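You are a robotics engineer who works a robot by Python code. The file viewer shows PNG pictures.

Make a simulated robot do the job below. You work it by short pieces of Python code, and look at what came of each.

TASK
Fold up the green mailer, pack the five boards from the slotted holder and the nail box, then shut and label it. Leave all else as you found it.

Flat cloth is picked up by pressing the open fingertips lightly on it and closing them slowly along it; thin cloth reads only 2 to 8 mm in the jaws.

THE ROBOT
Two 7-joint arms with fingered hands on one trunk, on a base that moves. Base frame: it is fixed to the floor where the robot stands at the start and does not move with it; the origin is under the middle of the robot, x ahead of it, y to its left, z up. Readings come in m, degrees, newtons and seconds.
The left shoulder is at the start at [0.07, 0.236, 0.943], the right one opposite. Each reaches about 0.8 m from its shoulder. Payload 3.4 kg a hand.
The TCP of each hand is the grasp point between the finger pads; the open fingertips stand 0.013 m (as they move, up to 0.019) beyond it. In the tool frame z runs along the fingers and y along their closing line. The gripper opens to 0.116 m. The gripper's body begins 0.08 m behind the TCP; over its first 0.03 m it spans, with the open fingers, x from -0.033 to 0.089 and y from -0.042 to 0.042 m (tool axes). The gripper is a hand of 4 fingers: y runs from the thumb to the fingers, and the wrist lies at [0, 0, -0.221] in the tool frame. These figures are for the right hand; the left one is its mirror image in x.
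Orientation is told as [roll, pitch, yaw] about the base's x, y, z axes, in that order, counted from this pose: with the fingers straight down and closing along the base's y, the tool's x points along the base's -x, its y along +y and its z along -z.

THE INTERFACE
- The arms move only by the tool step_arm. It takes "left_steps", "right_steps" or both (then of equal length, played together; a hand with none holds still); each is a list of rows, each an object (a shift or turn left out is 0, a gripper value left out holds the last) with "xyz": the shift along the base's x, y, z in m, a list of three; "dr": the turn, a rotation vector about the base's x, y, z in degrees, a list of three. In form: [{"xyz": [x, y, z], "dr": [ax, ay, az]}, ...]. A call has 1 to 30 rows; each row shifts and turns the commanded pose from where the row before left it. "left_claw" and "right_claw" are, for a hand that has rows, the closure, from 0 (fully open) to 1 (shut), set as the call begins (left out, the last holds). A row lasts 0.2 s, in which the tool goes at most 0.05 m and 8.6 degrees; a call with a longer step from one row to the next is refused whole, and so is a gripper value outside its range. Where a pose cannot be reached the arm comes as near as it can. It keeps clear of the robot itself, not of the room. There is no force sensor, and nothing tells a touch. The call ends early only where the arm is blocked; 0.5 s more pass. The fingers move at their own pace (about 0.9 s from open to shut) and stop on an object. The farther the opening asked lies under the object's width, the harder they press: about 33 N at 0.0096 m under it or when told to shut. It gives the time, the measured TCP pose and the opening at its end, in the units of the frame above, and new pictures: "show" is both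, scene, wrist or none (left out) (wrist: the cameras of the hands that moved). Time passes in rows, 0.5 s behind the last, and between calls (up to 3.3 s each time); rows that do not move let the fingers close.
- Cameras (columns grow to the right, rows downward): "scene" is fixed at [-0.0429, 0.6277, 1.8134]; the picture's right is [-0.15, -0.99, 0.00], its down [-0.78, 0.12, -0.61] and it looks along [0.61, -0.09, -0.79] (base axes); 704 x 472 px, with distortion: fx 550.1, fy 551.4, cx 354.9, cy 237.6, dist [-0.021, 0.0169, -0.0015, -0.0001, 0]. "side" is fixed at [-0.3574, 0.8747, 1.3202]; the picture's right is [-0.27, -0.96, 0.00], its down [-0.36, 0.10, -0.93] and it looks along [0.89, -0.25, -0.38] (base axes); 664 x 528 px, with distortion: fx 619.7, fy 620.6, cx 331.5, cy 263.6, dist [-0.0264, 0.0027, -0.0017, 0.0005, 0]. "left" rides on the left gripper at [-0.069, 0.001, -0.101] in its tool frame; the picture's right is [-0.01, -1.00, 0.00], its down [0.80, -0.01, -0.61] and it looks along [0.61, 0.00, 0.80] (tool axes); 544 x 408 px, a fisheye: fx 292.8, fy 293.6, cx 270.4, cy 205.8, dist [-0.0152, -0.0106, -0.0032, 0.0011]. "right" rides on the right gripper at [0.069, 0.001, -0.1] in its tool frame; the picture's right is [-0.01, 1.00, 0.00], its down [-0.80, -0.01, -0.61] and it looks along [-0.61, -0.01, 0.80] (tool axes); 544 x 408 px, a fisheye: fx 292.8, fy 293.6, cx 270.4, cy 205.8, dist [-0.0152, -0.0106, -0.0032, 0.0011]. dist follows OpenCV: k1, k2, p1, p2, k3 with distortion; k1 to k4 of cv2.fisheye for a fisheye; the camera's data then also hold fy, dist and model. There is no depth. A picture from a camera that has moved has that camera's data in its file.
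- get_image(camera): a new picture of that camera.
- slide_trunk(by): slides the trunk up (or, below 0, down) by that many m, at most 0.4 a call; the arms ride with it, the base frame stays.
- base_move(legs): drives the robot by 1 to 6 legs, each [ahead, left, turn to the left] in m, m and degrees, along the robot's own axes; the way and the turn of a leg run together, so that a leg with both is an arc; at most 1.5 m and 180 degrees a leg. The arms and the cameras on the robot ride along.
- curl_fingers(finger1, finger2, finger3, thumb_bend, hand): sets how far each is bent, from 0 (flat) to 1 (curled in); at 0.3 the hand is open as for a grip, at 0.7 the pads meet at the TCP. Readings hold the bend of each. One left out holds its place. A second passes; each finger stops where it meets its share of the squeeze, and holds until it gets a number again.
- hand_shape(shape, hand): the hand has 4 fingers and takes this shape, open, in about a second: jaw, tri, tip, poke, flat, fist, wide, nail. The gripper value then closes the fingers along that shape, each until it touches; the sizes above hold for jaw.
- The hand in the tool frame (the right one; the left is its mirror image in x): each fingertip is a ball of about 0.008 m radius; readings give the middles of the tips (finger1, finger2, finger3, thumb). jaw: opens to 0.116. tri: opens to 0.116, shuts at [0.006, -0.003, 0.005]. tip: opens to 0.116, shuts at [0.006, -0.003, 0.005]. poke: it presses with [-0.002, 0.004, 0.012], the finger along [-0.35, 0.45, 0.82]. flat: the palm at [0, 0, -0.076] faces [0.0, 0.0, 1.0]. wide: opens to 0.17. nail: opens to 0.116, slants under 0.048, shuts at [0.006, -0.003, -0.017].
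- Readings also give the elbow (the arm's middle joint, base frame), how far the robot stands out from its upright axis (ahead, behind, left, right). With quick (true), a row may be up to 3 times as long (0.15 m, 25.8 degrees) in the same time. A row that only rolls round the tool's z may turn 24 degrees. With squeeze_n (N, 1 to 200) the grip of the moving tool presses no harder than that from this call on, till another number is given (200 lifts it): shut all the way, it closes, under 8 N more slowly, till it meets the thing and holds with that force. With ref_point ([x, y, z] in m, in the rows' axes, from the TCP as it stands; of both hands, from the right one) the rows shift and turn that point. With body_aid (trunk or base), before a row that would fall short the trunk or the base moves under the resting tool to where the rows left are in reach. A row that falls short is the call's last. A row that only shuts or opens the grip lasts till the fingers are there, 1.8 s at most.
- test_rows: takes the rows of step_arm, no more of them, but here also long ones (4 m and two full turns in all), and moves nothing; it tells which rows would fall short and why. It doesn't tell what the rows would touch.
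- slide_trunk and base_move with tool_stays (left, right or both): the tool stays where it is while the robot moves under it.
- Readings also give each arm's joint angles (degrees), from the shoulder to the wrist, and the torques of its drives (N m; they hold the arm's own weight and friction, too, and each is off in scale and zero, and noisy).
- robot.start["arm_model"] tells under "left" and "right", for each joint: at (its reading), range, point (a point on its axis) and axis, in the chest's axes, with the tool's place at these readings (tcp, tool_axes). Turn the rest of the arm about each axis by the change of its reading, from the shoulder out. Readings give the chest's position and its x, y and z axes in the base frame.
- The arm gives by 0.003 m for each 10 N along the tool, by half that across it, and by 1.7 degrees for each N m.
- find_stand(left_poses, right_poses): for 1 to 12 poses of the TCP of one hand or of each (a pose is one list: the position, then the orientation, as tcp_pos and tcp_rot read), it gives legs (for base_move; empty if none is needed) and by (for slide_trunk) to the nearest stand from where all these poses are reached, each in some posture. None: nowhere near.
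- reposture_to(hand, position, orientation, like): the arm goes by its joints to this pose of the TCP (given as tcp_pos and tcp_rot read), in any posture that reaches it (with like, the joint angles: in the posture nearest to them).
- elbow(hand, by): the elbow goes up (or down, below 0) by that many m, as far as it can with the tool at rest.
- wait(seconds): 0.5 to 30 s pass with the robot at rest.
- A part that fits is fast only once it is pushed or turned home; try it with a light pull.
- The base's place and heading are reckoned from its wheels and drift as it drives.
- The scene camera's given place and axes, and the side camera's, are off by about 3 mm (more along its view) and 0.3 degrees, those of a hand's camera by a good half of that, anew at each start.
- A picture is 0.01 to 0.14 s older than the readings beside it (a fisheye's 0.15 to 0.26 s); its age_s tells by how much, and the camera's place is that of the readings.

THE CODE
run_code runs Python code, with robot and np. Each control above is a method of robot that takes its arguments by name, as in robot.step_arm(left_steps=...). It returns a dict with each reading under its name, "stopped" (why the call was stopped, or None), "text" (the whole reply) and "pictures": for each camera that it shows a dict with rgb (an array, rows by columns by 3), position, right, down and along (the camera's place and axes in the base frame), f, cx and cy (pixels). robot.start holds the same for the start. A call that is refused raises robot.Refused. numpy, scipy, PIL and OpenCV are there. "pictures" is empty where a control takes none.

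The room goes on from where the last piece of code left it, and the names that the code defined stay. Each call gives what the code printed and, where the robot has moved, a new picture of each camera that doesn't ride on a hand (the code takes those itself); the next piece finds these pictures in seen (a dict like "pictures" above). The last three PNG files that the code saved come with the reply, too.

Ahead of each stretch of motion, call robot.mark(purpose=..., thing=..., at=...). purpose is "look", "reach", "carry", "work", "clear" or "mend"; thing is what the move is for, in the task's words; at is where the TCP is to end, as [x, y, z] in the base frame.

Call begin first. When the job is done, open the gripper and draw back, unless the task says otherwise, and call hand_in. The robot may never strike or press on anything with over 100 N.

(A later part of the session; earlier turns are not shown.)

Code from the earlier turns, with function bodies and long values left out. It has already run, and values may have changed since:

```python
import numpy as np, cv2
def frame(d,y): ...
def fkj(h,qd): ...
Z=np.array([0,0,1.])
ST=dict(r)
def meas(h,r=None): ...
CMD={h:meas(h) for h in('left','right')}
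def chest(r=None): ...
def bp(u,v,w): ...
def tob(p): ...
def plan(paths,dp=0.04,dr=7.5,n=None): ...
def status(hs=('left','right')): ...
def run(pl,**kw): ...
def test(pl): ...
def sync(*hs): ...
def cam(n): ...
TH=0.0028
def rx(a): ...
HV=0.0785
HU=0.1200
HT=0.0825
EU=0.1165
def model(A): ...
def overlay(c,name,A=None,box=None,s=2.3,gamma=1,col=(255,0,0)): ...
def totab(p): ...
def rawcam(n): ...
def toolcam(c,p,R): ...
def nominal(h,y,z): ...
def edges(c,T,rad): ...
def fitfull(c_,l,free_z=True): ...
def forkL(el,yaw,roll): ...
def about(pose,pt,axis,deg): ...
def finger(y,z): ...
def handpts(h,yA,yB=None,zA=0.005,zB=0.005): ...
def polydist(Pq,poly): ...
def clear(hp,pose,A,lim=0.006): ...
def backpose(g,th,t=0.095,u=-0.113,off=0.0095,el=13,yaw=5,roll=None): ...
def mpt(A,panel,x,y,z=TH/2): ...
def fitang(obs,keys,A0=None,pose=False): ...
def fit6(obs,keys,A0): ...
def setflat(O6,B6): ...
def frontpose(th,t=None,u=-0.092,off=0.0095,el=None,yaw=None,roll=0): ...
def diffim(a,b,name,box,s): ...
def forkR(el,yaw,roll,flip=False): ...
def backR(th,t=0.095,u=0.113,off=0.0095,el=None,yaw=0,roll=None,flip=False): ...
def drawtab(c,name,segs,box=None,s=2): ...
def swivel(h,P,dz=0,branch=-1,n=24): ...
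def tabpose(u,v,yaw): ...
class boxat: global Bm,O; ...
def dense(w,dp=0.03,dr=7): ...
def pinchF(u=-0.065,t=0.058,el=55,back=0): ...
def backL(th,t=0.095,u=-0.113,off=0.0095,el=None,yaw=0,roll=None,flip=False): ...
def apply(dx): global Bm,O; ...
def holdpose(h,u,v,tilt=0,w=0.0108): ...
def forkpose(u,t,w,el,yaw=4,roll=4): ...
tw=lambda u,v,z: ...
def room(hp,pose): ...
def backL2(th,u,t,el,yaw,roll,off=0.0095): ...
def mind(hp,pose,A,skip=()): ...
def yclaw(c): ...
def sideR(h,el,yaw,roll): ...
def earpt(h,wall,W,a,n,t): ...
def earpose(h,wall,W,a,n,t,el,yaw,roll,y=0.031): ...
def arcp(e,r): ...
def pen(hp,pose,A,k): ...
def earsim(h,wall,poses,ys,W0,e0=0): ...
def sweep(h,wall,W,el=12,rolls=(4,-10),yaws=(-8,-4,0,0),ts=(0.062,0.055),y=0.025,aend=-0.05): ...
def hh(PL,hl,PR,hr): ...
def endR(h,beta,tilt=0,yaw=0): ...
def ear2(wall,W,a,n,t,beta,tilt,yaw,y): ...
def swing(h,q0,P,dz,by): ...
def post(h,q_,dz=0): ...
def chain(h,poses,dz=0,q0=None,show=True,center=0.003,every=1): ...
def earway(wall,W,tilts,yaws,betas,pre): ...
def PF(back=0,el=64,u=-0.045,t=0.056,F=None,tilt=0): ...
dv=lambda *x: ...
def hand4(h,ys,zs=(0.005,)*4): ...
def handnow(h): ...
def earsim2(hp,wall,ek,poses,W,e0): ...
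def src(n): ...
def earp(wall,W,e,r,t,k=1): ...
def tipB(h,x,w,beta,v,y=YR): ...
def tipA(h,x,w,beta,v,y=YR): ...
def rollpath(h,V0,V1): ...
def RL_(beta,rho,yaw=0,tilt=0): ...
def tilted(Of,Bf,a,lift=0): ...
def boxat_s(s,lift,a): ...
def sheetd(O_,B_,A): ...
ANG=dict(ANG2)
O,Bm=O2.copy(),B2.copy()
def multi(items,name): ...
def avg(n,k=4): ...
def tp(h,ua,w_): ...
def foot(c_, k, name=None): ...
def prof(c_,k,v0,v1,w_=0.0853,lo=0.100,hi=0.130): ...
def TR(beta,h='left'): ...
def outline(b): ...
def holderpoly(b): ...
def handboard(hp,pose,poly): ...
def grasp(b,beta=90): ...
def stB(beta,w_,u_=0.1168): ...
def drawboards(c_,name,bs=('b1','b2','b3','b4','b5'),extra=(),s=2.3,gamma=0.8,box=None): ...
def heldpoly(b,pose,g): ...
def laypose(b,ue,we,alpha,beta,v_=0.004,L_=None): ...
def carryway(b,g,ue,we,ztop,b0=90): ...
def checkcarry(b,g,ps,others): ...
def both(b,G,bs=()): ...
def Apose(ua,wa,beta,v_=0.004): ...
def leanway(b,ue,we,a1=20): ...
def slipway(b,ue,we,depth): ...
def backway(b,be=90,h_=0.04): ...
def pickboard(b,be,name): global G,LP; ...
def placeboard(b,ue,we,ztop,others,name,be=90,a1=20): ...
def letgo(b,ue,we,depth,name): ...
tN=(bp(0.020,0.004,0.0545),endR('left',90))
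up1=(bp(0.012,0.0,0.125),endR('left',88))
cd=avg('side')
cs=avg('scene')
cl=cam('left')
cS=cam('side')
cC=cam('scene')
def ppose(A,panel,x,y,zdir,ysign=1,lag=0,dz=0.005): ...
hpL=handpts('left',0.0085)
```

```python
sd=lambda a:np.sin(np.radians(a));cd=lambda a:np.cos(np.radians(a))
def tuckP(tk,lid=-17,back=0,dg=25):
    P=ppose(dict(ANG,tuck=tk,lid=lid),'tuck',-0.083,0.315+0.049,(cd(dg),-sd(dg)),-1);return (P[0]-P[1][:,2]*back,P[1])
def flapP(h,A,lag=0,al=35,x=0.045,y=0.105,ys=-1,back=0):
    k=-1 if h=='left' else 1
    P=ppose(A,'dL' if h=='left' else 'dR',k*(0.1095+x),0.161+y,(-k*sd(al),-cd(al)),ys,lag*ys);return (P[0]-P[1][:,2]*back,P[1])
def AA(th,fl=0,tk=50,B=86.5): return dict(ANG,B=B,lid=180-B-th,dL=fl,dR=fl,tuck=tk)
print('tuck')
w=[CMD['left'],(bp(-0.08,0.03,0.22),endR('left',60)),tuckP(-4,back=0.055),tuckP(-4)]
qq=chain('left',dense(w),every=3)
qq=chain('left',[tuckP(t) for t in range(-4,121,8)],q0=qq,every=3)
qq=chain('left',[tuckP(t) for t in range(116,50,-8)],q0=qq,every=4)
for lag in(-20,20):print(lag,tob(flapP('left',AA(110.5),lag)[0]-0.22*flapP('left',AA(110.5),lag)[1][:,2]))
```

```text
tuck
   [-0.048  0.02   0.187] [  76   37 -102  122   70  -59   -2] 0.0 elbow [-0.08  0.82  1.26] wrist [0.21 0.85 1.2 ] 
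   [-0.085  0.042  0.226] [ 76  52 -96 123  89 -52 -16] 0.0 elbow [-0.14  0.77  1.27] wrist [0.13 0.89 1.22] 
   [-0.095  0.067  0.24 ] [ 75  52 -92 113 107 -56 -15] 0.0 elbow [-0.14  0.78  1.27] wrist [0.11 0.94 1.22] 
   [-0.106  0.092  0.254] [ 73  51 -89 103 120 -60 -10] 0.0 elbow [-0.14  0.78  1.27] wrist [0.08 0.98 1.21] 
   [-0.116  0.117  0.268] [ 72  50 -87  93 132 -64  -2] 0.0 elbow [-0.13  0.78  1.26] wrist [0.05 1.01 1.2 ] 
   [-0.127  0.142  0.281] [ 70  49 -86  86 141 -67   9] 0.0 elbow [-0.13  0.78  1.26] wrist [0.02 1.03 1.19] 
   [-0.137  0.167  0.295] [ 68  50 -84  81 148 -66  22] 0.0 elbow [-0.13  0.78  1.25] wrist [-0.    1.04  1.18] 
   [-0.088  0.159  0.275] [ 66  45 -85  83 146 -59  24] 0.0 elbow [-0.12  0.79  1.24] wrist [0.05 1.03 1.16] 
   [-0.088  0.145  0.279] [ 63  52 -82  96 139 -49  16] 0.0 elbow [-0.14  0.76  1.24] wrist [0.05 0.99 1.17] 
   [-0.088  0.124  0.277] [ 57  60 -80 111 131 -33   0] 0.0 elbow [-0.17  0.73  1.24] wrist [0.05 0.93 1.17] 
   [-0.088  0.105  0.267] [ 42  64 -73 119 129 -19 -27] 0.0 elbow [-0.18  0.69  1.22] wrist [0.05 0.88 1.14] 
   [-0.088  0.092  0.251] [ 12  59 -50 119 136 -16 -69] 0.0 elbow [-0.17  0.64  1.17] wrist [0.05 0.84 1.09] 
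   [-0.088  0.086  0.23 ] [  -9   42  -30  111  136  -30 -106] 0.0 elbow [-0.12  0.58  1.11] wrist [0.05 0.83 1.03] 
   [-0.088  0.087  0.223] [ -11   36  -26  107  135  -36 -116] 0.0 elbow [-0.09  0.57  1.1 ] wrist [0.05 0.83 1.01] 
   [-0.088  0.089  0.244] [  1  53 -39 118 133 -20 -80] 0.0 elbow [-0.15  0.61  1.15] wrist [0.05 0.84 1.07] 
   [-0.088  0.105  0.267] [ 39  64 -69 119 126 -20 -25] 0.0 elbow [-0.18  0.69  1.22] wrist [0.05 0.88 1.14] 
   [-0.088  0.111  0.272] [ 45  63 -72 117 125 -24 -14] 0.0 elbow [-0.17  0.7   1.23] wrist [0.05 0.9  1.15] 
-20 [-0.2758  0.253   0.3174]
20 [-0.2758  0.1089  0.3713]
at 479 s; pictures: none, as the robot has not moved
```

```python
def fstates():
    S=[]
    for t in np.linspace(0,1,9):S.append((110.5-12*t,99*t,15-40*t))
    for t in np.linspace(0,1,8)[1:]:S.append((98.5-53.5*t,99,-25-5*t))
    return S
hp={h:handpts(h,0.0085) for h in('left','right')};ho={h:handpts(h,0.024) for h in('left','right')}
for al in(35,):
  for h,q0 in(('left',qq),('right',None)):
    print(h,al)
    Ps=[flapP(h,AA(th,fl),lag,al) for th,fl,lag in fstates()]
    if h=='right':
        w=[CMD[h],(bp(0.19,0.02,0.13),endR('right',65)),flapP(h,AA(110.5),15,al,back=0.06),Ps[0]]
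    else: w=[tuckP(55),tuckP(55,back=0.05),flapP(h,AA(110.5),15,al,back=0.06),Ps[0]]
    q1=chain(h,dense(w),q0=q0,every=4)
    print(' fold');q2=chain(h,Ps,q0=q1,every=2)
    for (th,fl,lag),P in list(zip(fstates(),Ps))[::3]:print(round(th),round(fl),round(lag),clear(hp[h],P,AA(th,fl),0.012),'|',clear(ho[h],P,AA(th,fl),0.008),room(hp[h],P))
```

```text
left 35
   [-0.149  0.104  0.273] [ 50  74 -73 121 119 -32   4] 0.0 elbow [-0.2   0.67  1.26] wrist [0.   0.89 1.19] 
   [-0.177  0.116  0.248] [ 62  67 -78 114 105 -52  38] 0.0 elbow [-0.18  0.71  1.27] wrist [0.01 0.94 1.22] 
   [-0.157  0.12   0.186] [ 62  55 -83 104  98 -56  49] 0.0 elbow [-0.15  0.75  1.24] wrist [0.06 0.96 1.17] 
 fold
   [-0.156  0.109  0.19 ] [ 63  57 -85 110  92 -54  66] 0.0 elbow [-0.16  0.74  1.25] wrist [0.07 0.94 1.18] 
   [-0.148  0.086  0.197] [ 64  60 -87 121  77 -53 100] 0.0 elbow [-0.17  0.74  1.25] wrist [0.09 0.9  1.19] 
   [-0.133  0.067  0.199] [ 62  60 -88 130  59 -54 135] 0.0 elbow [-0.17  0.73  1.25] wrist [0.11 0.85 1.19] 
   [-0.114  0.056  0.199] [ 54  56 -86 137  37 -61 169] 0.0 elbow [-0.16  0.73  1.22] wrist [0.14 0.81 1.19] 
   [-0.104  0.038  0.193] [ 18  51 -66 141   5 -68 172] 0.0 elbow [-0.14  0.66  1.14] wrist [0.15 0.75 1.16] 
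   [-0.104  0.011  0.177] [-11  49 -59 139 -31 -53 172] 0.0 elbow [-0.13  0.57  1.13] wrist [0.15 0.68 1.1 ] 
   [-0.104 -0.011  0.155] [-52  19 -27 127 -72  -9 171] 0.0 elbow [-0.02  0.4   1.14] wrist [0.14 0.63 1.03] 
   [-0.105 -0.027  0.127] [-58 -15  -5 109 -58  40 133] 0.0 elbow [0.13 0.39 1.16] wrist [0.14 0.61 0.95] 
110 0 15 dL/thtip -1 |  sheet/f2dist 66
106 37 0 dL/thtip -1 |  sheet/f1dist 110
102 74 -15 dL/f3tip -1 |  sheet/f1dist 148
91 99 -26 dL/f1tip -2 |  sheet/f1dist 179
68 99 -28 dL/thtip -2 |  sheet/f1dist 205
45 99 -30 dL/f2tip -2, oL/f2dist 12, sL/f2dist 12 |  sheet/f2dist 210
right 35
   [0.19  0.032 0.143] [ 43  79 -75 119  90 -52 -47] 0.0 elbow [0.79 0.65 1.27] wrist [0.62 0.87 1.14] shelf 46
   [0.19  0.06  0.171] [ 47  77 -71 114  98 -59 -23] 0.0 elbow [0.79 0.67 1.27] wrist [0.63 0.91 1.17] shelf 48
   [0.19  0.088 0.2  ] [ 51  74 -69 109 104 -64   2] 0.0 elbow [0.79 0.68 1.27] wrist [0.64 0.94 1.19] shelf 52
   [0.19  0.116 0.229] [ 54  72 -68 105 108 -68  28] 0.0 elbow [0.78 0.69 1.27] wrist [0.65 0.96 1.22] shelf 54
   [0.157 0.12  0.186] [ 52  66 -71 102 104 -62  36] 0.0 elbow [0.77 0.71 1.24] wrist [0.61 0.96 1.17] shelf 57
 fold
   [0.156 0.109 0.19 ] [ 52  69 -72 109  98 -59  51] 0.0 elbow [0.77 0.7  1.25] wrist [0.6  0.94 1.18] shelf 58
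   [0.148 0.086 0.197] [ 52  74 -74 121  87 -54  82] 0.0 elbow [0.78 0.68 1.27] wrist [0.58 0.9  1.19] shelf 54
   [0.133 0.067 0.199] [ 50  77 -75 132  70 -49 116] 0.0 elbow [0.79 0.67 1.27] wrist [0.56 0.85 1.19] shelf 51
   [0.114 0.056 0.199] [ 44  77 -76 140  45 -49 155] 0.0 elbow [0.79 0.66 1.26] wrist [0.53 0.81 1.19] shelf 50
   [0.104 0.038 0.193] [ 35  74 -72 143  30 -53 172] 0.021 elbow [0.79 0.62 1.22] wrist [0.52 0.75 1.15] shelf 50
   [0.104 0.024 0.186] [ 35  74 -72 143  30 -53 172] 0.023 elbow [0.78 0.57 1.21] wrist [0.52 0.72 1.12] shelf 50
   [0.104 0.011 0.177] [-42  59 -24 143 -27 -35 172] 0.0 elbow [0.76 0.51 1.19] wrist [0.52 0.68 1.1 ] shelf -51
   [ 0.104 -0.011  0.155] [-61  19  -7 131 -63   6 170] 0.0 elbow [0.62 0.38 1.17] wrist [0.53 0.63 1.03] shelf -55
   [ 0.105 -0.027  0.127] [-57  -8   5 112 -55  44 142] 0.0 elbow [0.49 0.38 1.15] wrist [0.53 0.61 0.95] shelf 38
110 0 15 dR/thtip -1 |  sheet/f1tip 345
106 37 0 dR/f3tip -1 |  sheet/thtip 348
102 74 -15 dR/thtip -1 |  sheet/thtip 339
91 99 -26 dR/f3tip -2 |  sheet/thtip 337
68 99 -28 dR/f1tip -2 |  sheet/thtip 357
45 99 -30 dR/thtip -2, oR/f2dist 12, sR/f2dist 12 |  sheet/f3tip 363
at 479 s; pictures: none, as the robot has not moved
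```

```python
c_,C_=chest();print('shoulders',[totab(C_@fkj(h,np.array(ST[h+'_joint angles'],float))[2][1]+c_).round(3) for h in('left','right')])
print([ (j['range']) for j in robot.start['arm_model']['right']['joints']] if 'joints' in robot.start['arm_model']['right'] else robot.start['arm_model']['right'])
for al in(10,20,28,35):
  for lag in(-20,-30):
    for tk in(40,55):
        A=AA(45,99,tk);P=flapP('left',A,lag,al,ys=1);print(al,lag,tk,clear(hp['left'],P,A,0.012),'|',clear(ho['left'],P,A,0.008))
def sim(h,al,slide,q0=None,w0=None,lag1=-30,show=False):
    S=fstates();Ps=[]
    for th,fl,lag in S:
        P=flapP(h,AA(th,fl),lag*(lag1/-30 if lag<0 else 1),al,ys=1);Ps.append((P[0]+dv(0,slide*min(1,(110.5-th)/65.5),0),P[1]))
    q1=chain(h,dense(w0+[flapP(h,AA(110.5),15,al,ys=1,back=0.06),Ps[0]]),q0=q0,show=False)
    print(h,al,slide,q1.round());chain(h,Ps,q0=q1,every=3)
for al,sl in((28,0),(28,0.07),(28,0.12),(20,0.07)):
    sim('right',al,sl,w0=[CMD['right'],(bp(0.19,0.02,0.13),endR('right',65))])
```

```text
shoulders [array([0.058, 0.591, 1.323]), array([0.53 , 0.594, 1.322])]
{'at': [103.27, 1.22, -67.86, 70.76, 95.86, -115.21, -16.58], 'range': [[-66.0, 170.0], [-23.0, 147.0], [-147.0, 147.0], [2.0, 144.0], [-164.0, 164.0], [-115.0, 115.0], [-172.0, 172.0]], 'point': [[0.0679, -0.1704, 0.0], [0.0679, -0.2373, -0.0001], [0.1477, -0.2391, 0.0189], [0.3319, -0.2167, 0.074], [0.3838, -0.1418, 0.1183], [0.4366, 0.0371, 0.2066], [0.4369, 0.0371, 0.1516]], 'axis': [[0.0, -1.0, -0.0013], [0.2318, 0.0013, -0.9728], [0.9726, -0.0215, 0.2317], [-0.2225, -0.378, 0.8987], [0.2561, 0.8667, 0.428], [0.9585, -0.2851, 0.0038], [0.0042, 0.0011, -1.0]], 'slides': [False, False, False, False, False, False, False], 'tcp': [0.4376, 0.0373, -0.0148], 'tool_axes': [[-1.0, -0.0003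, -0.0042], [-0.0003, 1.0, 0.0011], [0.0042, 0.0011, -1.0]]}
10 -20 40 tuck/f2prox -6, dL/f3tip -1 | tuck/f2prox -6
10 -20 55 tuck/f2prox -10, dL/f3tip -1 | tuck/f2prox -11
10 -30 40 tuck/f2prox 3, dL/f3tip -2 | tuck/f2prox 1
10 -30 55 tuck/f2prox -7, dL/f3tip -2 | tuck/f2prox -10
20 -20 40 tuck/body -0, dL/thtip -1 | tuck/body -0
20 -20 55 tuck/f2prox -9, dL/thtip -1 | tuck/f2prox -9
20 -30 40 tuck/body 10, dL/thtip -2 | 
20 -30 55 tuck/f2prox -2, dL/thtip -2 | tuck/f2prox -3
28 -20 40 dL/thtip -1 | 
28 -20 55 tuck/f2prox -1, dL/thtip -1 | tuck/f2prox -1
28 -30 40 dL/f2tip -2 | 
28 -30 55 tuck/f2prox 5, dL/f2tip -2 | tuck/f2prox 4
35 -20 40 dL/f1tip -1 | 
35 -20 55 tuck/body 8, dL/f1tip -1 | 
35 -30 40 dL/thtip -2, oL/thdist 12, sL/thdist 12 | 
35 -30 55 dL/thtip -2, oL/thdist 12, sL/thdist 12 | 
right 28 0 [  52.   63.  -69.  103.   95.  -68. -139.]
   [0.152 0.097 0.194] [  53   67  -70  114   88  -66 -109] 0.0 elbow [0.77 0.71 1.25] wrist [0.57 0.93 1.2 ] shelf 59
   [0.133 0.068 0.2  ] [ 50  72 -71 128  76 -60 -65] 0.0 elbow [0.78 0.69 1.26] wrist [0.55 0.88 1.2 ] shelf 55
   [0.104 0.053 0.198] [ 42  73 -73 140  44 -54 -13] 0.0 elbow [0.78 0.67 1.25] wrist [0.52 0.81 1.19] shelf 52
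   [0.104 0.038 0.193] [ 35  77 -76 144  25 -49  -4] 0.008 elbow [0.79 0.65 1.25] wrist [0.52 0.77 1.17] shelf 47
   [0.104 0.024 0.186] [ 35  77 -76 144  25 -49  -4] 0.026 elbow [0.79 0.64 1.25] wrist [0.53 0.74 1.14] shelf 47
   [0.104 0.011 0.178] [ 19  79 -81 144 -24 -45  17] 0.014 elbow [0.79 0.63 1.25] wrist [0.53 0.7  1.11] shelf 40
   [ 0.105 -0.02   0.142] [  4  69 -88 127 -82 -55  44] 0.0 elbow [0.77 0.61 1.2 ] wrist [0.53 0.63 1.01] shelf 33
   [ 0.105 -0.027  0.128] [  2  64 -89 117 -94 -60  50] 0.0 elbow [0.76 0.6  1.18] wrist [0.53 0.61 0.97] shelf 32
right 28 0.07 [  52.   63.  -69.  103.   95.  -68. -139.]
   [0.152 0.1   0.194] [  53   67  -70  113   88  -67 -109] 0.0 elbow [0.77 0.71 1.25] wrist [0.57 0.94 1.2 ] shelf 60
   [0.133 0.076 0.2  ] [ 50  71 -71 126  76 -60 -66] 0.0 elbow [0.78 0.69 1.26] wrist [0.55 0.88 1.2 ] shelf 56
   [0.104 0.066 0.198] [ 43  72 -72 138  46 -55 -14] 0.0 elbow [0.78 0.68 1.25] wrist [0.52 0.82 1.19] shelf 54
   [0.104 0.048 0.178] [ 23  76 -78 141 -13 -43  12] 0.0 elbow [0.79 0.64 1.24] wrist [0.52 0.74 1.12] shelf 43
   [0.105 0.042 0.142] [  7  67 -79 124 -73 -46  42] 0.0 elbow [0.77 0.62 1.19] wrist [0.53 0.69 1.01] shelf 37
   [0.105 0.043 0.128] [  5  62 -80 115 -88 -50  51] 0.0 elbow [0.76 0.61 1.17] wrist [0.53 0.68 0.97] shelf 37
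right 28 0.12 [  52.   63.  -69.  103.   95.  -68. -139.]
   [0.152 0.103 0.194] [  53   66  -70  113   88  -67 -110] 0.0 elbow [0.77 0.71 1.25] wrist [0.57 0.94 1.2 ] shelf 60
   [0.133 0.082 0.2  ] [ 51  70 -71 125  77 -61 -66] 0.0 elbow [0.78 0.69 1.25] wrist [0.55 0.89 1.2 ] shelf 57
   [0.104 0.075 0.198] [ 43  71 -72 136  48 -55 -16] 0.0 elbow [0.78 0.68 1.24] wrist [0.52 0.83 1.19] shelf 55
   [0.104 0.075 0.178] [ 26  74 -75 138  -7 -41   8] 0.0 elbow [0.78 0.65 1.23] wrist [0.52 0.76 1.12] shelf 46
   [0.105 0.086 0.142] [  8  64 -72 120 -67 -39  40] 0.0 elbow [0.76 0.62 1.18] wrist [0.53 0.73 1.01] shelf 40
   [0.105 0.093 0.128] [  6  59 -72 111 -85 -42  51] 0.0 elbow [0.75 0.62 1.16] wrist [0.53 0.73 0.97] shelf 40
right 20 0.07 [  56.   59.  -71.  104.   89.  -74. -134.]
   [0.152 0.101 0.194] [  56   61  -72  111   85  -76 -106] 0.0 elbow [0.75 0.73 1.24] wrist [0.55 0.95 1.21] shelf 64
   [0.132 0.076 0.2  ] [ 53  65 -71 121  81 -71 -66] 0.0 elbow [0.77 0.71 1.25] wrist [0.54 0.91 1.21] shelf 61
   [0.104 0.067 0.199] [ 46  70 -71 133  61 -57 -20] 0.0 elbow [0.78 0.69 1.25] wrist [0.52 0.85 1.2 ] shelf 56
   [0.104 0.049 0.178] [ 29  77 -77 141   6 -41   3] 0.0 elbow [0.79 0.64 1.25] wrist [0.53 0.76 1.14] shelf 45
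   [0.105 0.042 0.142] [  8  70 -77 128 -60 -40  38] 0.0 elbow [0.78 0.62 1.2 ] wrist [0.54 0.7  1.04] shelf 38
   [0.105 0.044 0.128] [  5  66 -77 120 -78 -43  48] 0.0 elbow [0.77 0.61 1.18] wrist [0.54 0.69 1.  ] shelf 37
at 479 s; pictures: none, as the robot has not moved
```

```python
from scipy.spatial.transform import Rotation as Rot, Slerp
def bez(P0,ctrl,P1,n=24,rs=(0,1)):
    """smooth path: Bezier for the position (ctrl: base-frame points), slerp for the turn between fractions rs"""
    pts=np.array([P0[0]]+list(ctrl)+[P1[0]]);sl=Slerp([0,1],Rot.from_matrix([P0[1],P1[1]]));o=[]
    for t in np.linspace(0,1,n+1)[1:]:
        p=pts.copy()
        while len(p)>1:p=p[:-1]*(1-t)+p[1:]*t
        o.append((p[0],sl(float(np.clip((t-rs[0])/(rs[1]-rs[0]),0,1))).as_matrix()))
    return o
pre=tuckP(-4,back=0.05)
w=bez(CMD['left'],[bp(-0.03,0.0,0.20),bp(-0.17,0.11,0.30)],pre)
pl=plan({'left':w},dp=0.035,dr=7.5);print(len(pl['left']))
h6=handpts('left',0.031)
for P in pl['left']:print(tob(P[0]).round(3),'%.0f %s'%(mind(h6,P,ANG)[0]*1000,mind(h6,P,ANG)[1]),room(h6,P),hh(h6,P,handnow('right'),meas('right')) if False else '')
chain('left',pl['left'],every=3);test(pl)
```

```text
16
[0.003 0.001 0.139] 65 lid/f2tip sheet/f3dist 234 
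[-0.008  0.005  0.154] 65 lid/f2tip sheet/f3dist 229 
[-0.02   0.011  0.169] 60 tuck/lbox sheet/lbox 219 
[-0.034  0.018  0.184] 53 lid/f2dist sheet/lbox 200 
[-0.048  0.027  0.199] 43 lid/f2dist sheet/lbox 181 
[-0.062  0.038  0.213] 33 lid/f2dist sheet/lbox 164 
[-0.076  0.05   0.227] 23 tuck/f2dist sheet/lbox 149 
[-0.09   0.062  0.24 ] 13 tuck/f2dist sheet/lbox 138 
[-0.103  0.076  0.252] 3 tuck/f2dist sheet/body 127 
[-0.114  0.089  0.263] 6 tuck/f2dist sheet/body 114 
[-0.124  0.103  0.272] 10 tuck/f1dist sheet/f2dist 104 
[-0.132  0.117  0.281] 8 tuck/f1dist sheet/f2dist 90 
[-0.137  0.131  0.287] 6 tuck/f1tip sheet/f2dist 77 
[-0.139  0.144  0.291] 13 tuck/f1tip sheet/f2dist 67 
[-0.138  0.156  0.294] 22 tuck/f1tip sheet/f2dist 58 
[-0.133  0.167  0.294] 32 tuck/f1tip sheet/f2dist 51 
   [-0.02   0.011  0.169] [ 72  22 -98 105  83 -72  10] 0.0 elbow [-0.02  0.84  1.24] wrist [0.28 0.89 1.18] 
   [-0.062  0.038  0.213] [ 71  35 -89 105 100 -73   9] 0.0 elbow [-0.08  0.82  1.25] wrist [0.2  0.95 1.21] 
   [-0.103  0.076  0.252] [ 69  44 -82  98 116 -75  10] 0.0 elbow [-0.11  0.79  1.25] wrist [0.11 1.   1.22] 
   [-0.132  0.117  0.281] [ 66  48 -77  89 129 -76  14] 0.0 elbow [-0.13  0.78  1.25] wrist [0.04 1.03 1.21] 
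   [-0.138  0.156  0.294] [ 63  49 -74  82 139 -71  23] 0.0 elbow [-0.13  0.77  1.24] wrist [0.   1.04 1.19] 
   [-0.133  0.167  0.294] [ 61  48 -74  81 141 -68  26] 0.0 elbow [-0.13  0.77  1.23] wrist [0.   1.04 1.18] 
every row is in reach
left fingertips at the last pose, as now bent (base frame): [[0.81, 0.695, 1.091], [0.788, 0.693, 1.06], [0.744, 0.638, 1.093], [0.765, 0.638, 1.123]]
at 479 s; pictures: scene, side
```

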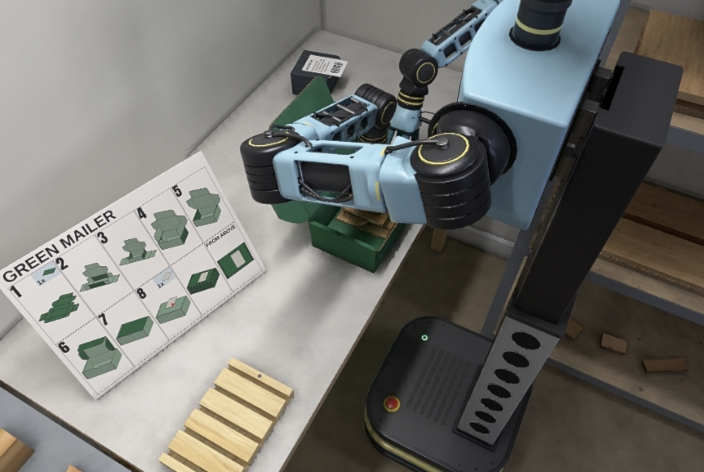

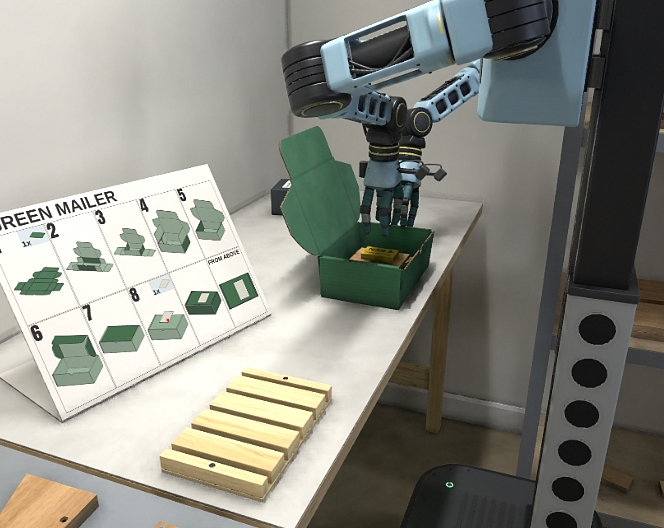

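```python
w=bez(CMD['left'],[bp(-0.05,-0.005,0.20),bp(-0.22,0.11,0.32)],pre)
pl=plan({'left':w},dp=0.04,dr=8);print(len(pl['left']))
ds=[mind(h6,P,ANG) for P in pl['left']];print([round(d[0]*1000) for d in ds],[room(h6,P).split()[-1] for P in pl['left']])
if min(d[0] for d in ds)>0.014:
    robot.mark(purpose='reach',thing='tuck flap of the lid of the green mailer',at=[float(x) for x in tuckP(-4)[0]])
    r=run(pl,left_claw=0.6,squeeze_n=200);status(('left',))
    cL=cam('left');overlay(cL,'a.png',None,s=2.3);cS=cam('side');overlay(cS,'b.png',None,box=(225,85,445,320),s=4)
```

```text
15
[66, 66, 61, 53, 44, 33, 23, 19, 28, 30, 27, 26, 28, 29, 32] ['232', '224', '210', '189', '170', '155', '145', '134', '120', '105', '91', '80', '70', '60', '51']
left tcp [-0.1318  0.1667  0.2954] err mm [ 1.1 -0.8  1.7] deg 0.3 open 0.0468 bend [0.54, 0.54, 0.54, 0.54] q [ 64  49 -77  82 143 -67  26] elbow [-0.13  0.77  1.24]
   tips [[(-119.1), (201.0), (296.8)], [(-136.2), (186.7), (265.3)], [(-135.4), (130.4), (290.8)], [(-119.9), (144.4), (321.8)]]
at 484 s; pictures: scene, side, a.png, b.png
```

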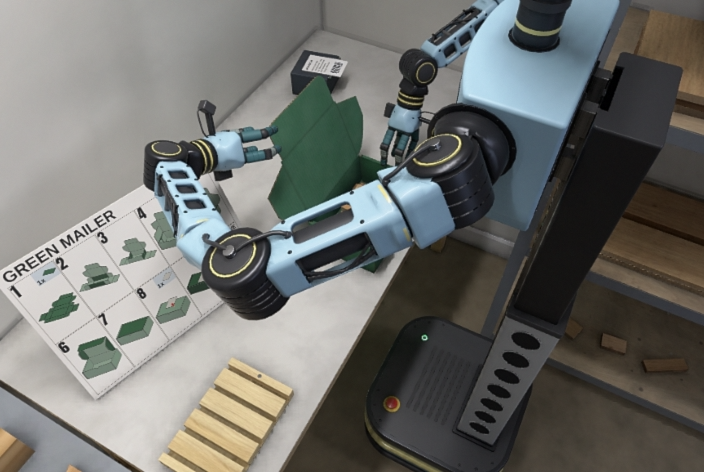

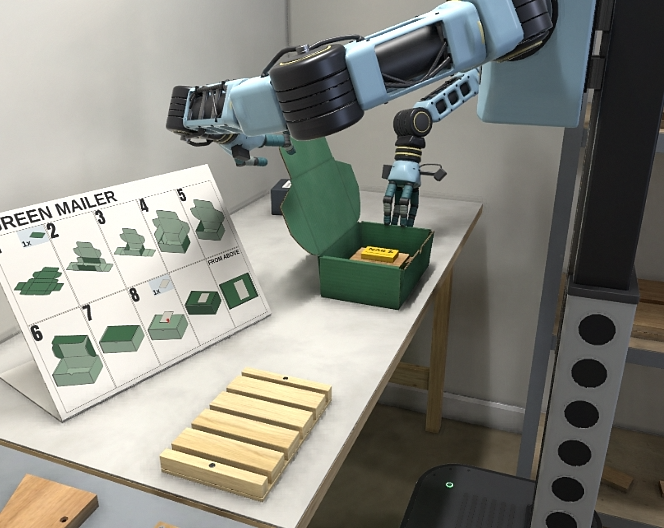

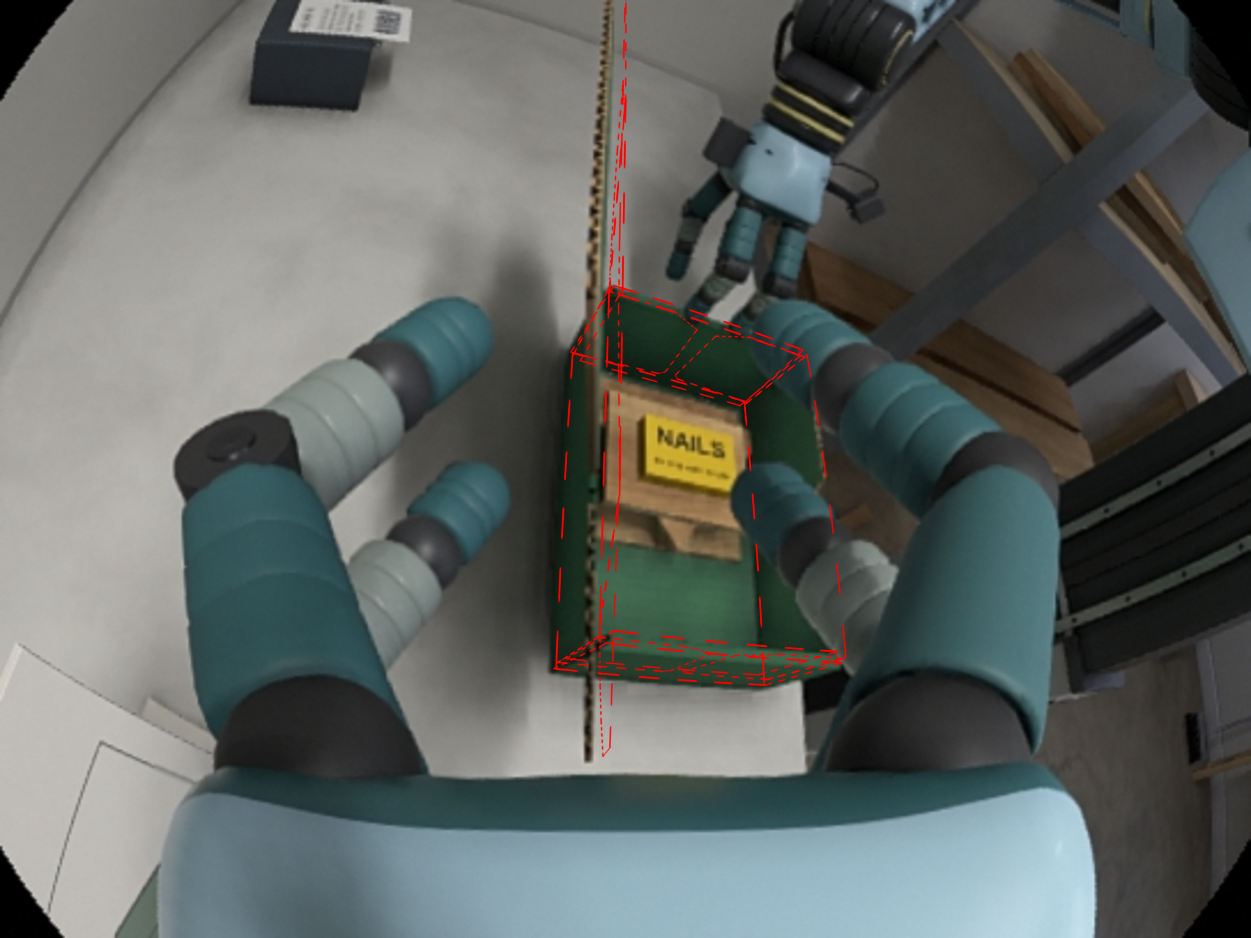

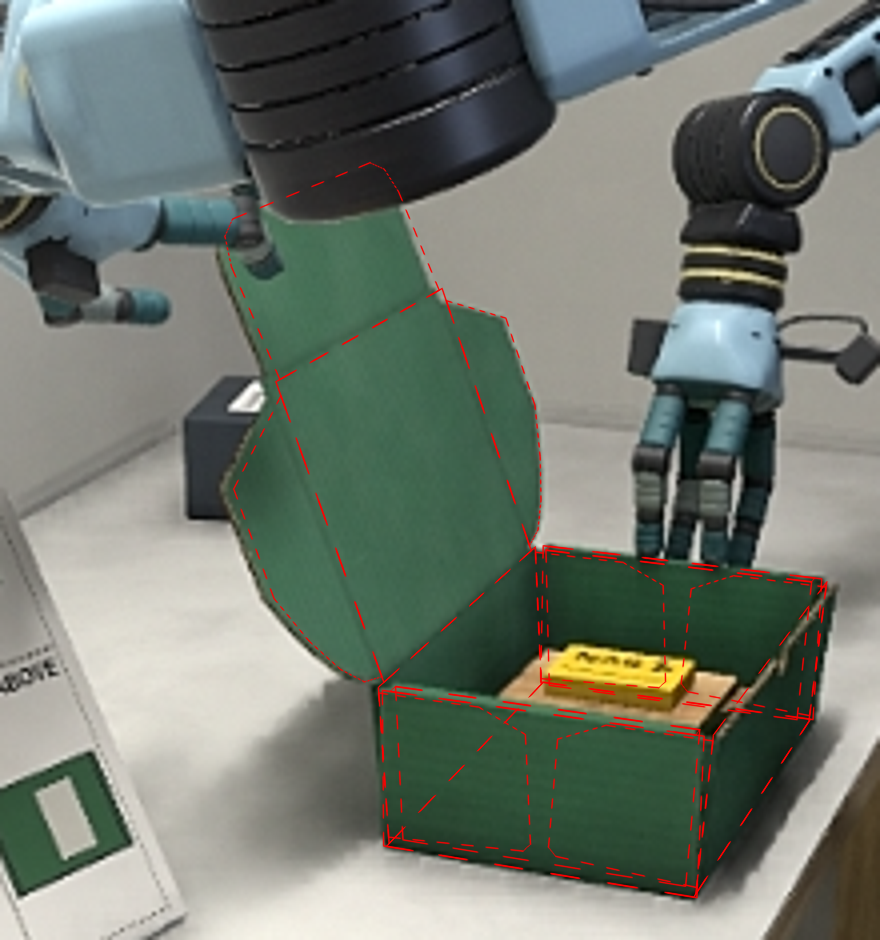

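```python
ANG['lid']=-17.8
G=tuckP(-4,-17.8)
pl=plan({'left':[G]},dp=0.018)
robot.mark(purpose='reach',thing='tuck flap of the lid of the green mailer',at=[float(x) for x in G[0]])
run(pl);run({'left':[G]},left_claw=1.0,squeeze_n=200);status(('left',))
cL=cam('left');overlay(cL,'a.png',None,s=1.8)
if ST['left_opening']<0.006:
    w=[tuckP(t,-17.8+3*(t+4)/64) for t in np.linspace(-4,60,10)[1:]]
    robot.mark(purpose='work',thing='fold the tuck flap of the lid',at=[float(x) for x in tuckP(120,-14.8)[0]])
    run({'left':w});status()
    A1=dict(ANG,lid=-14.8,tuck=60);cS=cam('side');overlay(cS,'b.png',A1,box=(225,85,445,320),s=4);cC=cam('scene');overlay(cC,'c.png',A1,box=(215,55,425,285),s=4)
```

```text
left tcp [-0.0869  0.1618  0.2733] err mm [ 0.6  0.5 -0.1] deg 0.7 open 0.0024 bend [0.71, 0.7, 0.73, 0.73] q [ 62  44 -78  83 140 -61  29] elbow [-0.12  0.78  1.22]
   tips [[(-75.1), (174.8), (284.0)], [(-93.0), (162.0), (253.6)], [(-93.3), (151.5), (257.9)], [(-76.3), (163.9), (288.7)]]
left tcp [-0.0861  0.0988  0.2672] err mm [ 1.4  0.9 -0.9] deg 0.6 open 0.0018 bend [0.7, 0.71, 0.72, 0.74] q [ 38  65 -70 122 123 -17 -24] elbow [-0.18  0.68  1.22]
   tips [[(-74.7), (95.8), (285.4)], [(-92.6), (116.8), (258.8)], [(-91.9), (108.4), (250.4)], [(-76.0), (85.4), (277.8)]]
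right tcp [ 0.1464 -0.0006  0.085 ] err mm [-1.2 -0.6  2.4] deg 0.9 open 0.0461 bend [0.54, 0.54, 0.54, 0.54] q [ 37  71 -80 121  67 -49 -40] elbow [0.78 0.67 1.23]
   tips [[(115.2), (-19.7), (90.8)], [(115.5), (17.7), (91.6)], [(173.7), (18.3), (69.2)], [(173.5), (-20.1), (68.9)]]
at 490 s; pictures: scene, side, a.png, b.png, c.png
```

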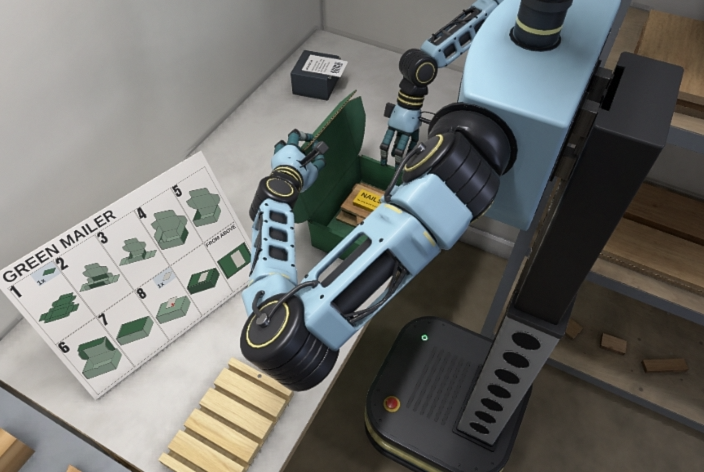

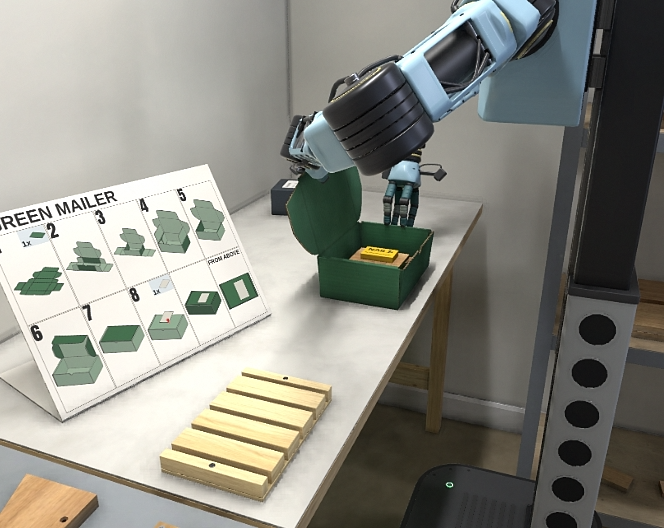

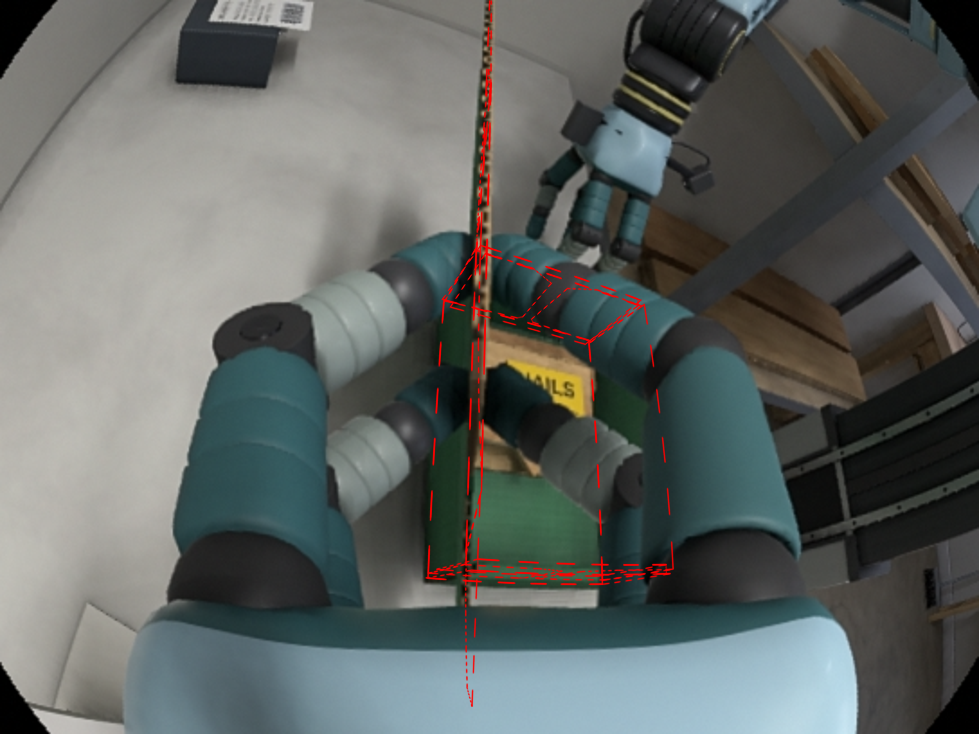

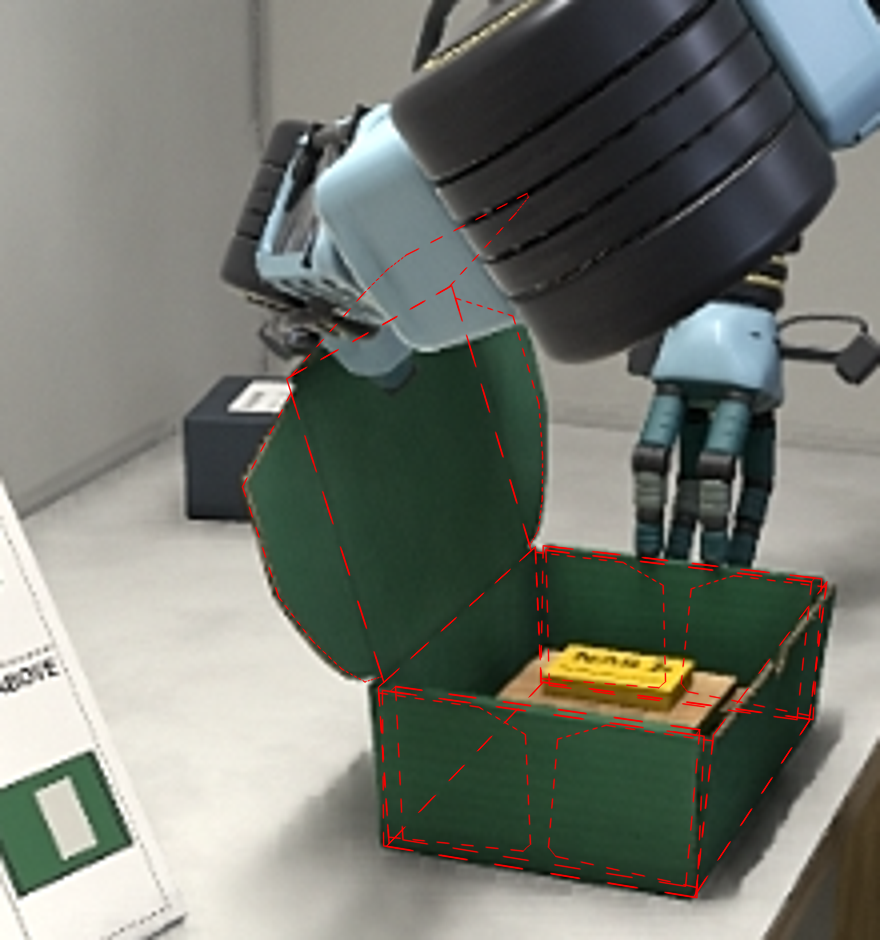

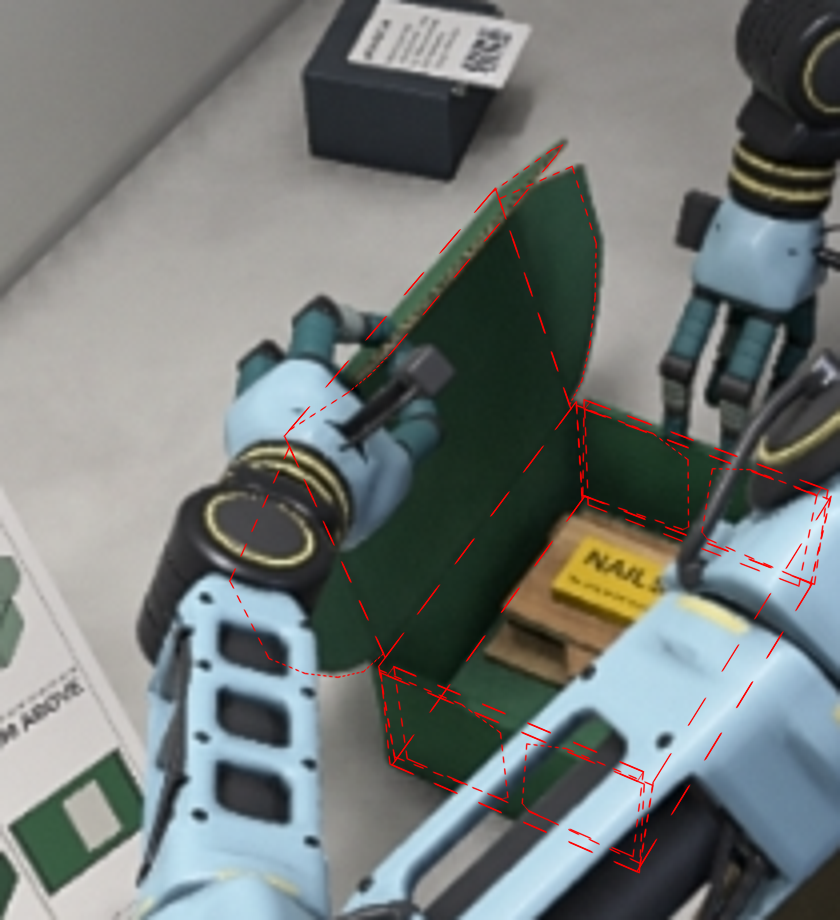

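```python
w=[tuckP(t,-14.8) for t in np.linspace(60,120,9)[1:]]
test({'left':w})
run({'left':w});status(('left',))
A1=dict(ANG,lid=-14.8,tuck=120);cS=cam('side');overlay(cS,'b.png',A1,box=(225,85,445,320),s=4);cC=cam('scene');overlay(cC,'c.png',A1,box=(215,55,425,285),s=4)
cL=cam('left');overlay(cL,'a.png',A1,s=1.8)
```

```text
every row is in reach
left fingertips at the last pose, as now bent (base frame): [[0.756, 0.553, 1.025], [0.763, 0.59, 1.031], [0.765, 0.592, 1.019], [0.756, 0.556, 1.013]]
left tcp [-0.0871  0.0827  0.2199] err mm [0.5 0.8 0.3] deg 0.6 open 0.0016 bend [0.7, 0.7, 0.72, 0.73] q [ -14   31  -23  105  133  -42 -123] elbow [-0.07  0.56  1.08]
   tips [[(-74.7), (65.7), (225.3)], [(-93.4), (98.8), (231.5)], [(-92.7), (102.0), (220.0)], [(-76.6), (67.3), (213.3)]]
at 492 s; pictures: scene, side, b.png, c.png, a.png
```

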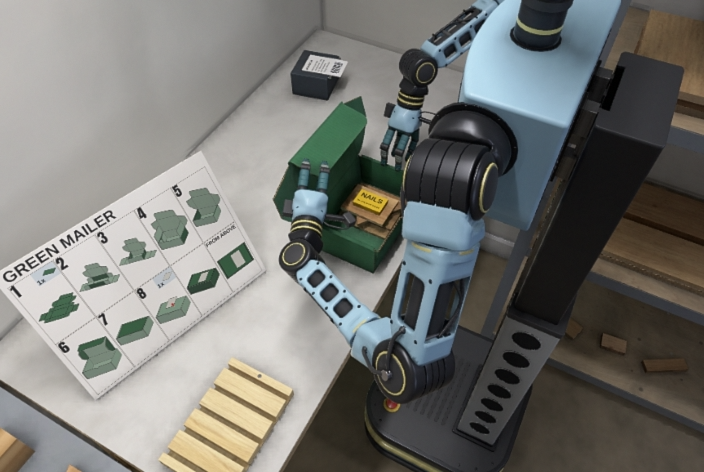

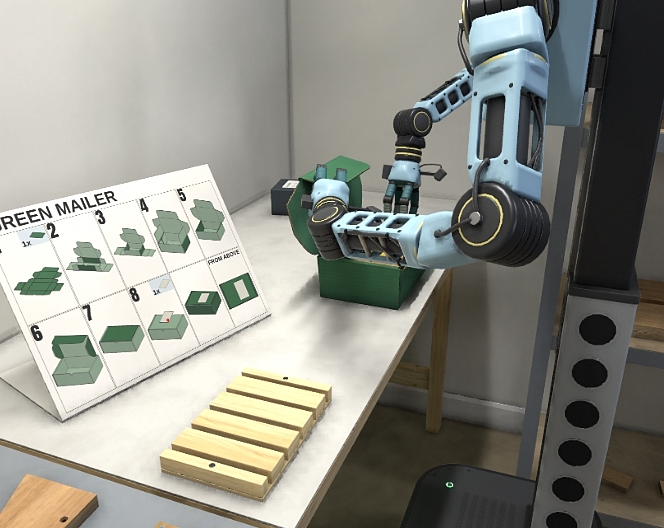

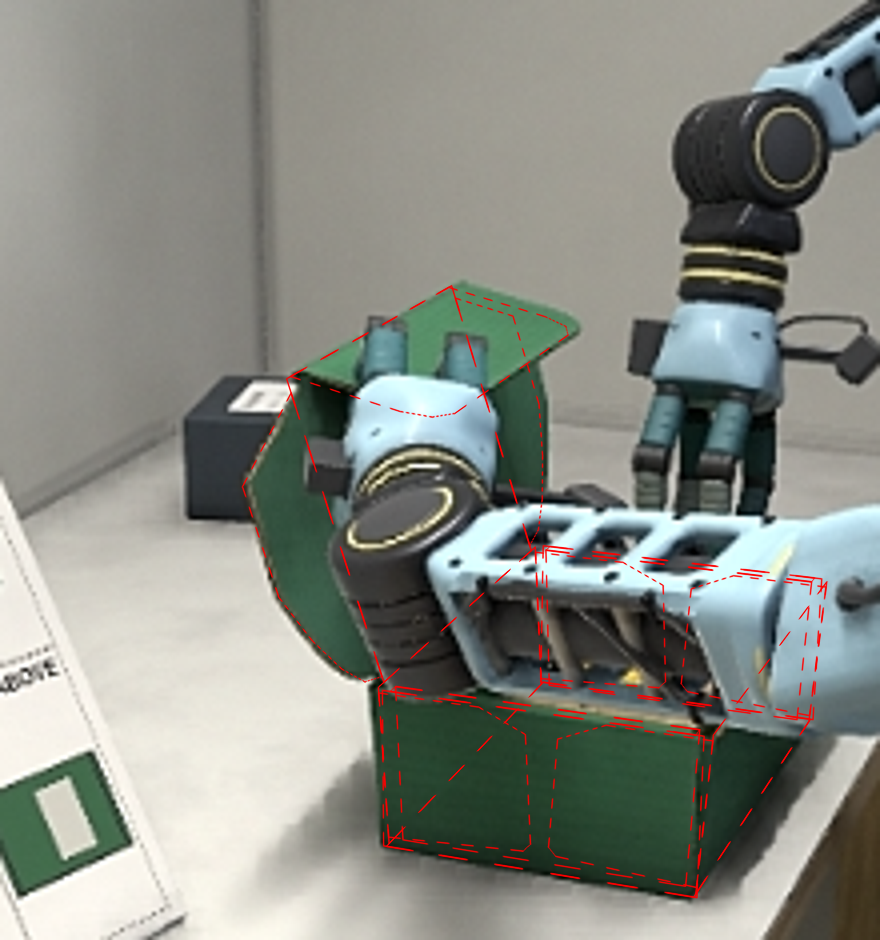

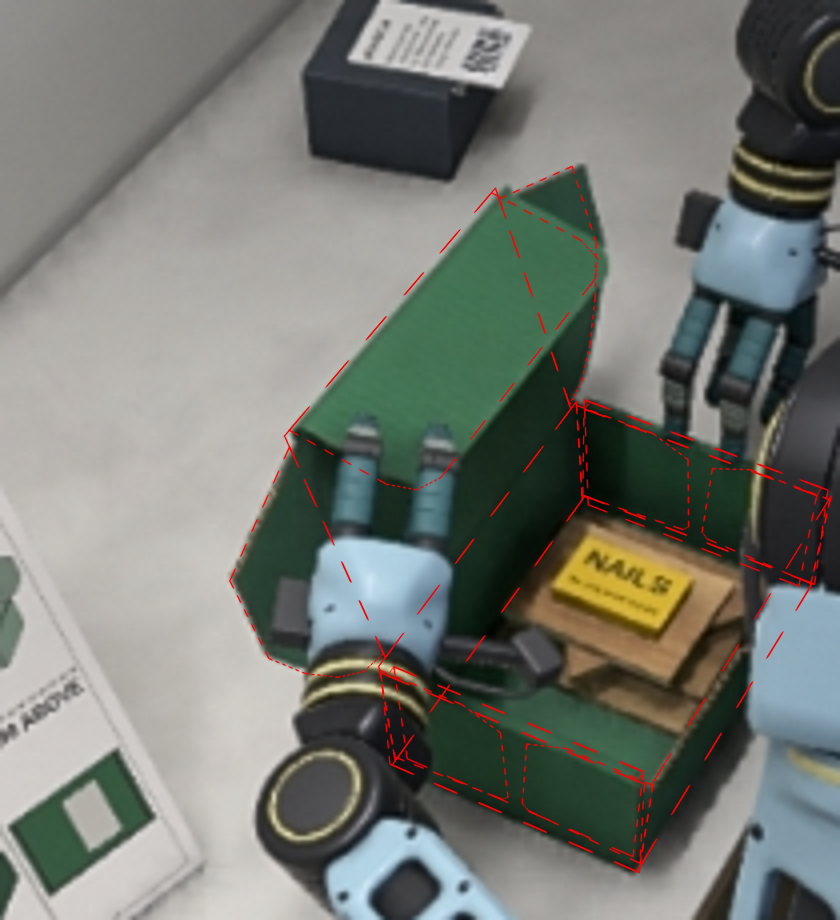

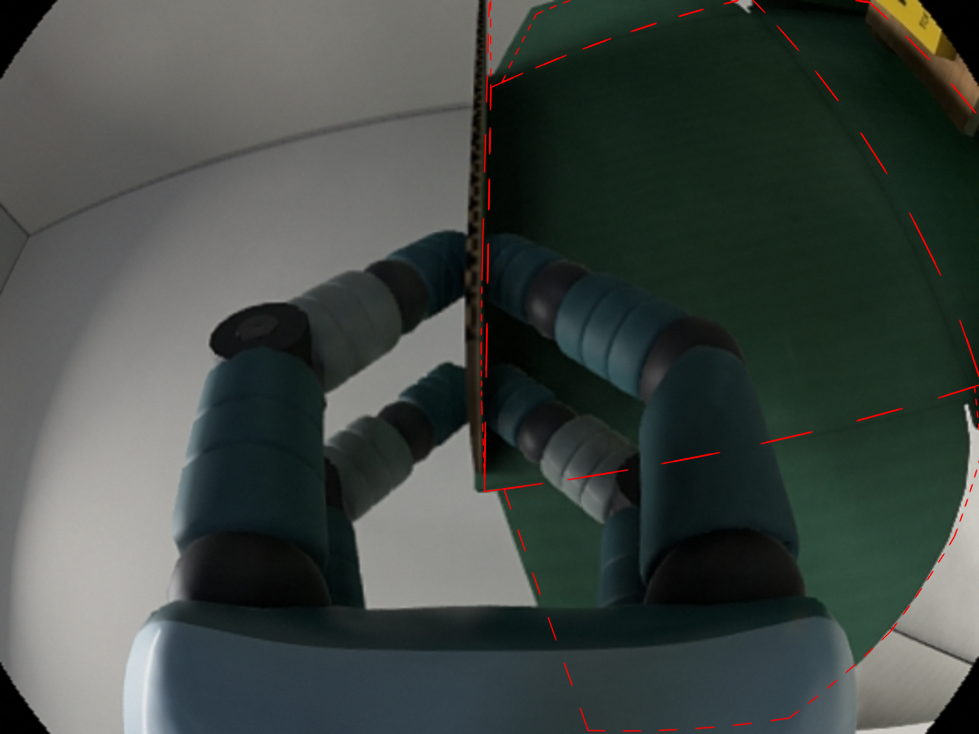

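```python
P0=CMD['left'];P1=(P0[0]-P0[1][:,2]*0.052+dv(0,0,0.012),P0[1])
robot.mark(purpose='clear',thing='tuck flap of the lid',at=[float(x) for x in P1[0]])
pl=plan({'left':[P1]},dp=0.014)
run({'left':[P0]+pl['left']},left_claw=0.7,squeeze_n=200);status()
A1=dict(ANG,lid=-16,tuck=50);cS=cam('side');overlay(cS,'b.png',A1,box=(225,85,445,320),s=4);cC=cam('scene');overlay(cC,'c.png',A1,box=(215,55,425,285),s=4)
cL=cam('left');overlay(cL,'a.png',A1,s=1.8)
```

```text
left tcp [-0.1349  0.0609  0.2257] err mm [-0.3  0.6 -1.4] deg 0.4 open 0.0353 bend [0.59, 0.58, 0.58, 0.57] q [ -22   36  -15  109  138  -46 -125] elbow [-0.1   0.53  1.1 ]
   tips [[(-122.1), (40.8), (246.7)], [(-138.2), (74.4), (253.6)], [(-138.6), (84.5), (204.6)], [(-123.1), (50.6), (198.6)]]
right tcp [ 0.1463 -0.0008  0.0851] err mm [-1.3 -0.8  2.5] deg 1.0 open 0.0462 bend [0.54, 0.54, 0.54, 0.54] q [ 37  71 -80 121  67 -49 -40] elbow [0.78 0.67 1.23]
   tips [[(115.1), (-19.9), (90.9)], [(115.6), (18.5), (92.0)], [(173.6), (18.1), (69.3)], [(173.5), (-20.3), (69.0)]]
at 494 s; pictures: scene, side, b.png, c.png, a.png
```

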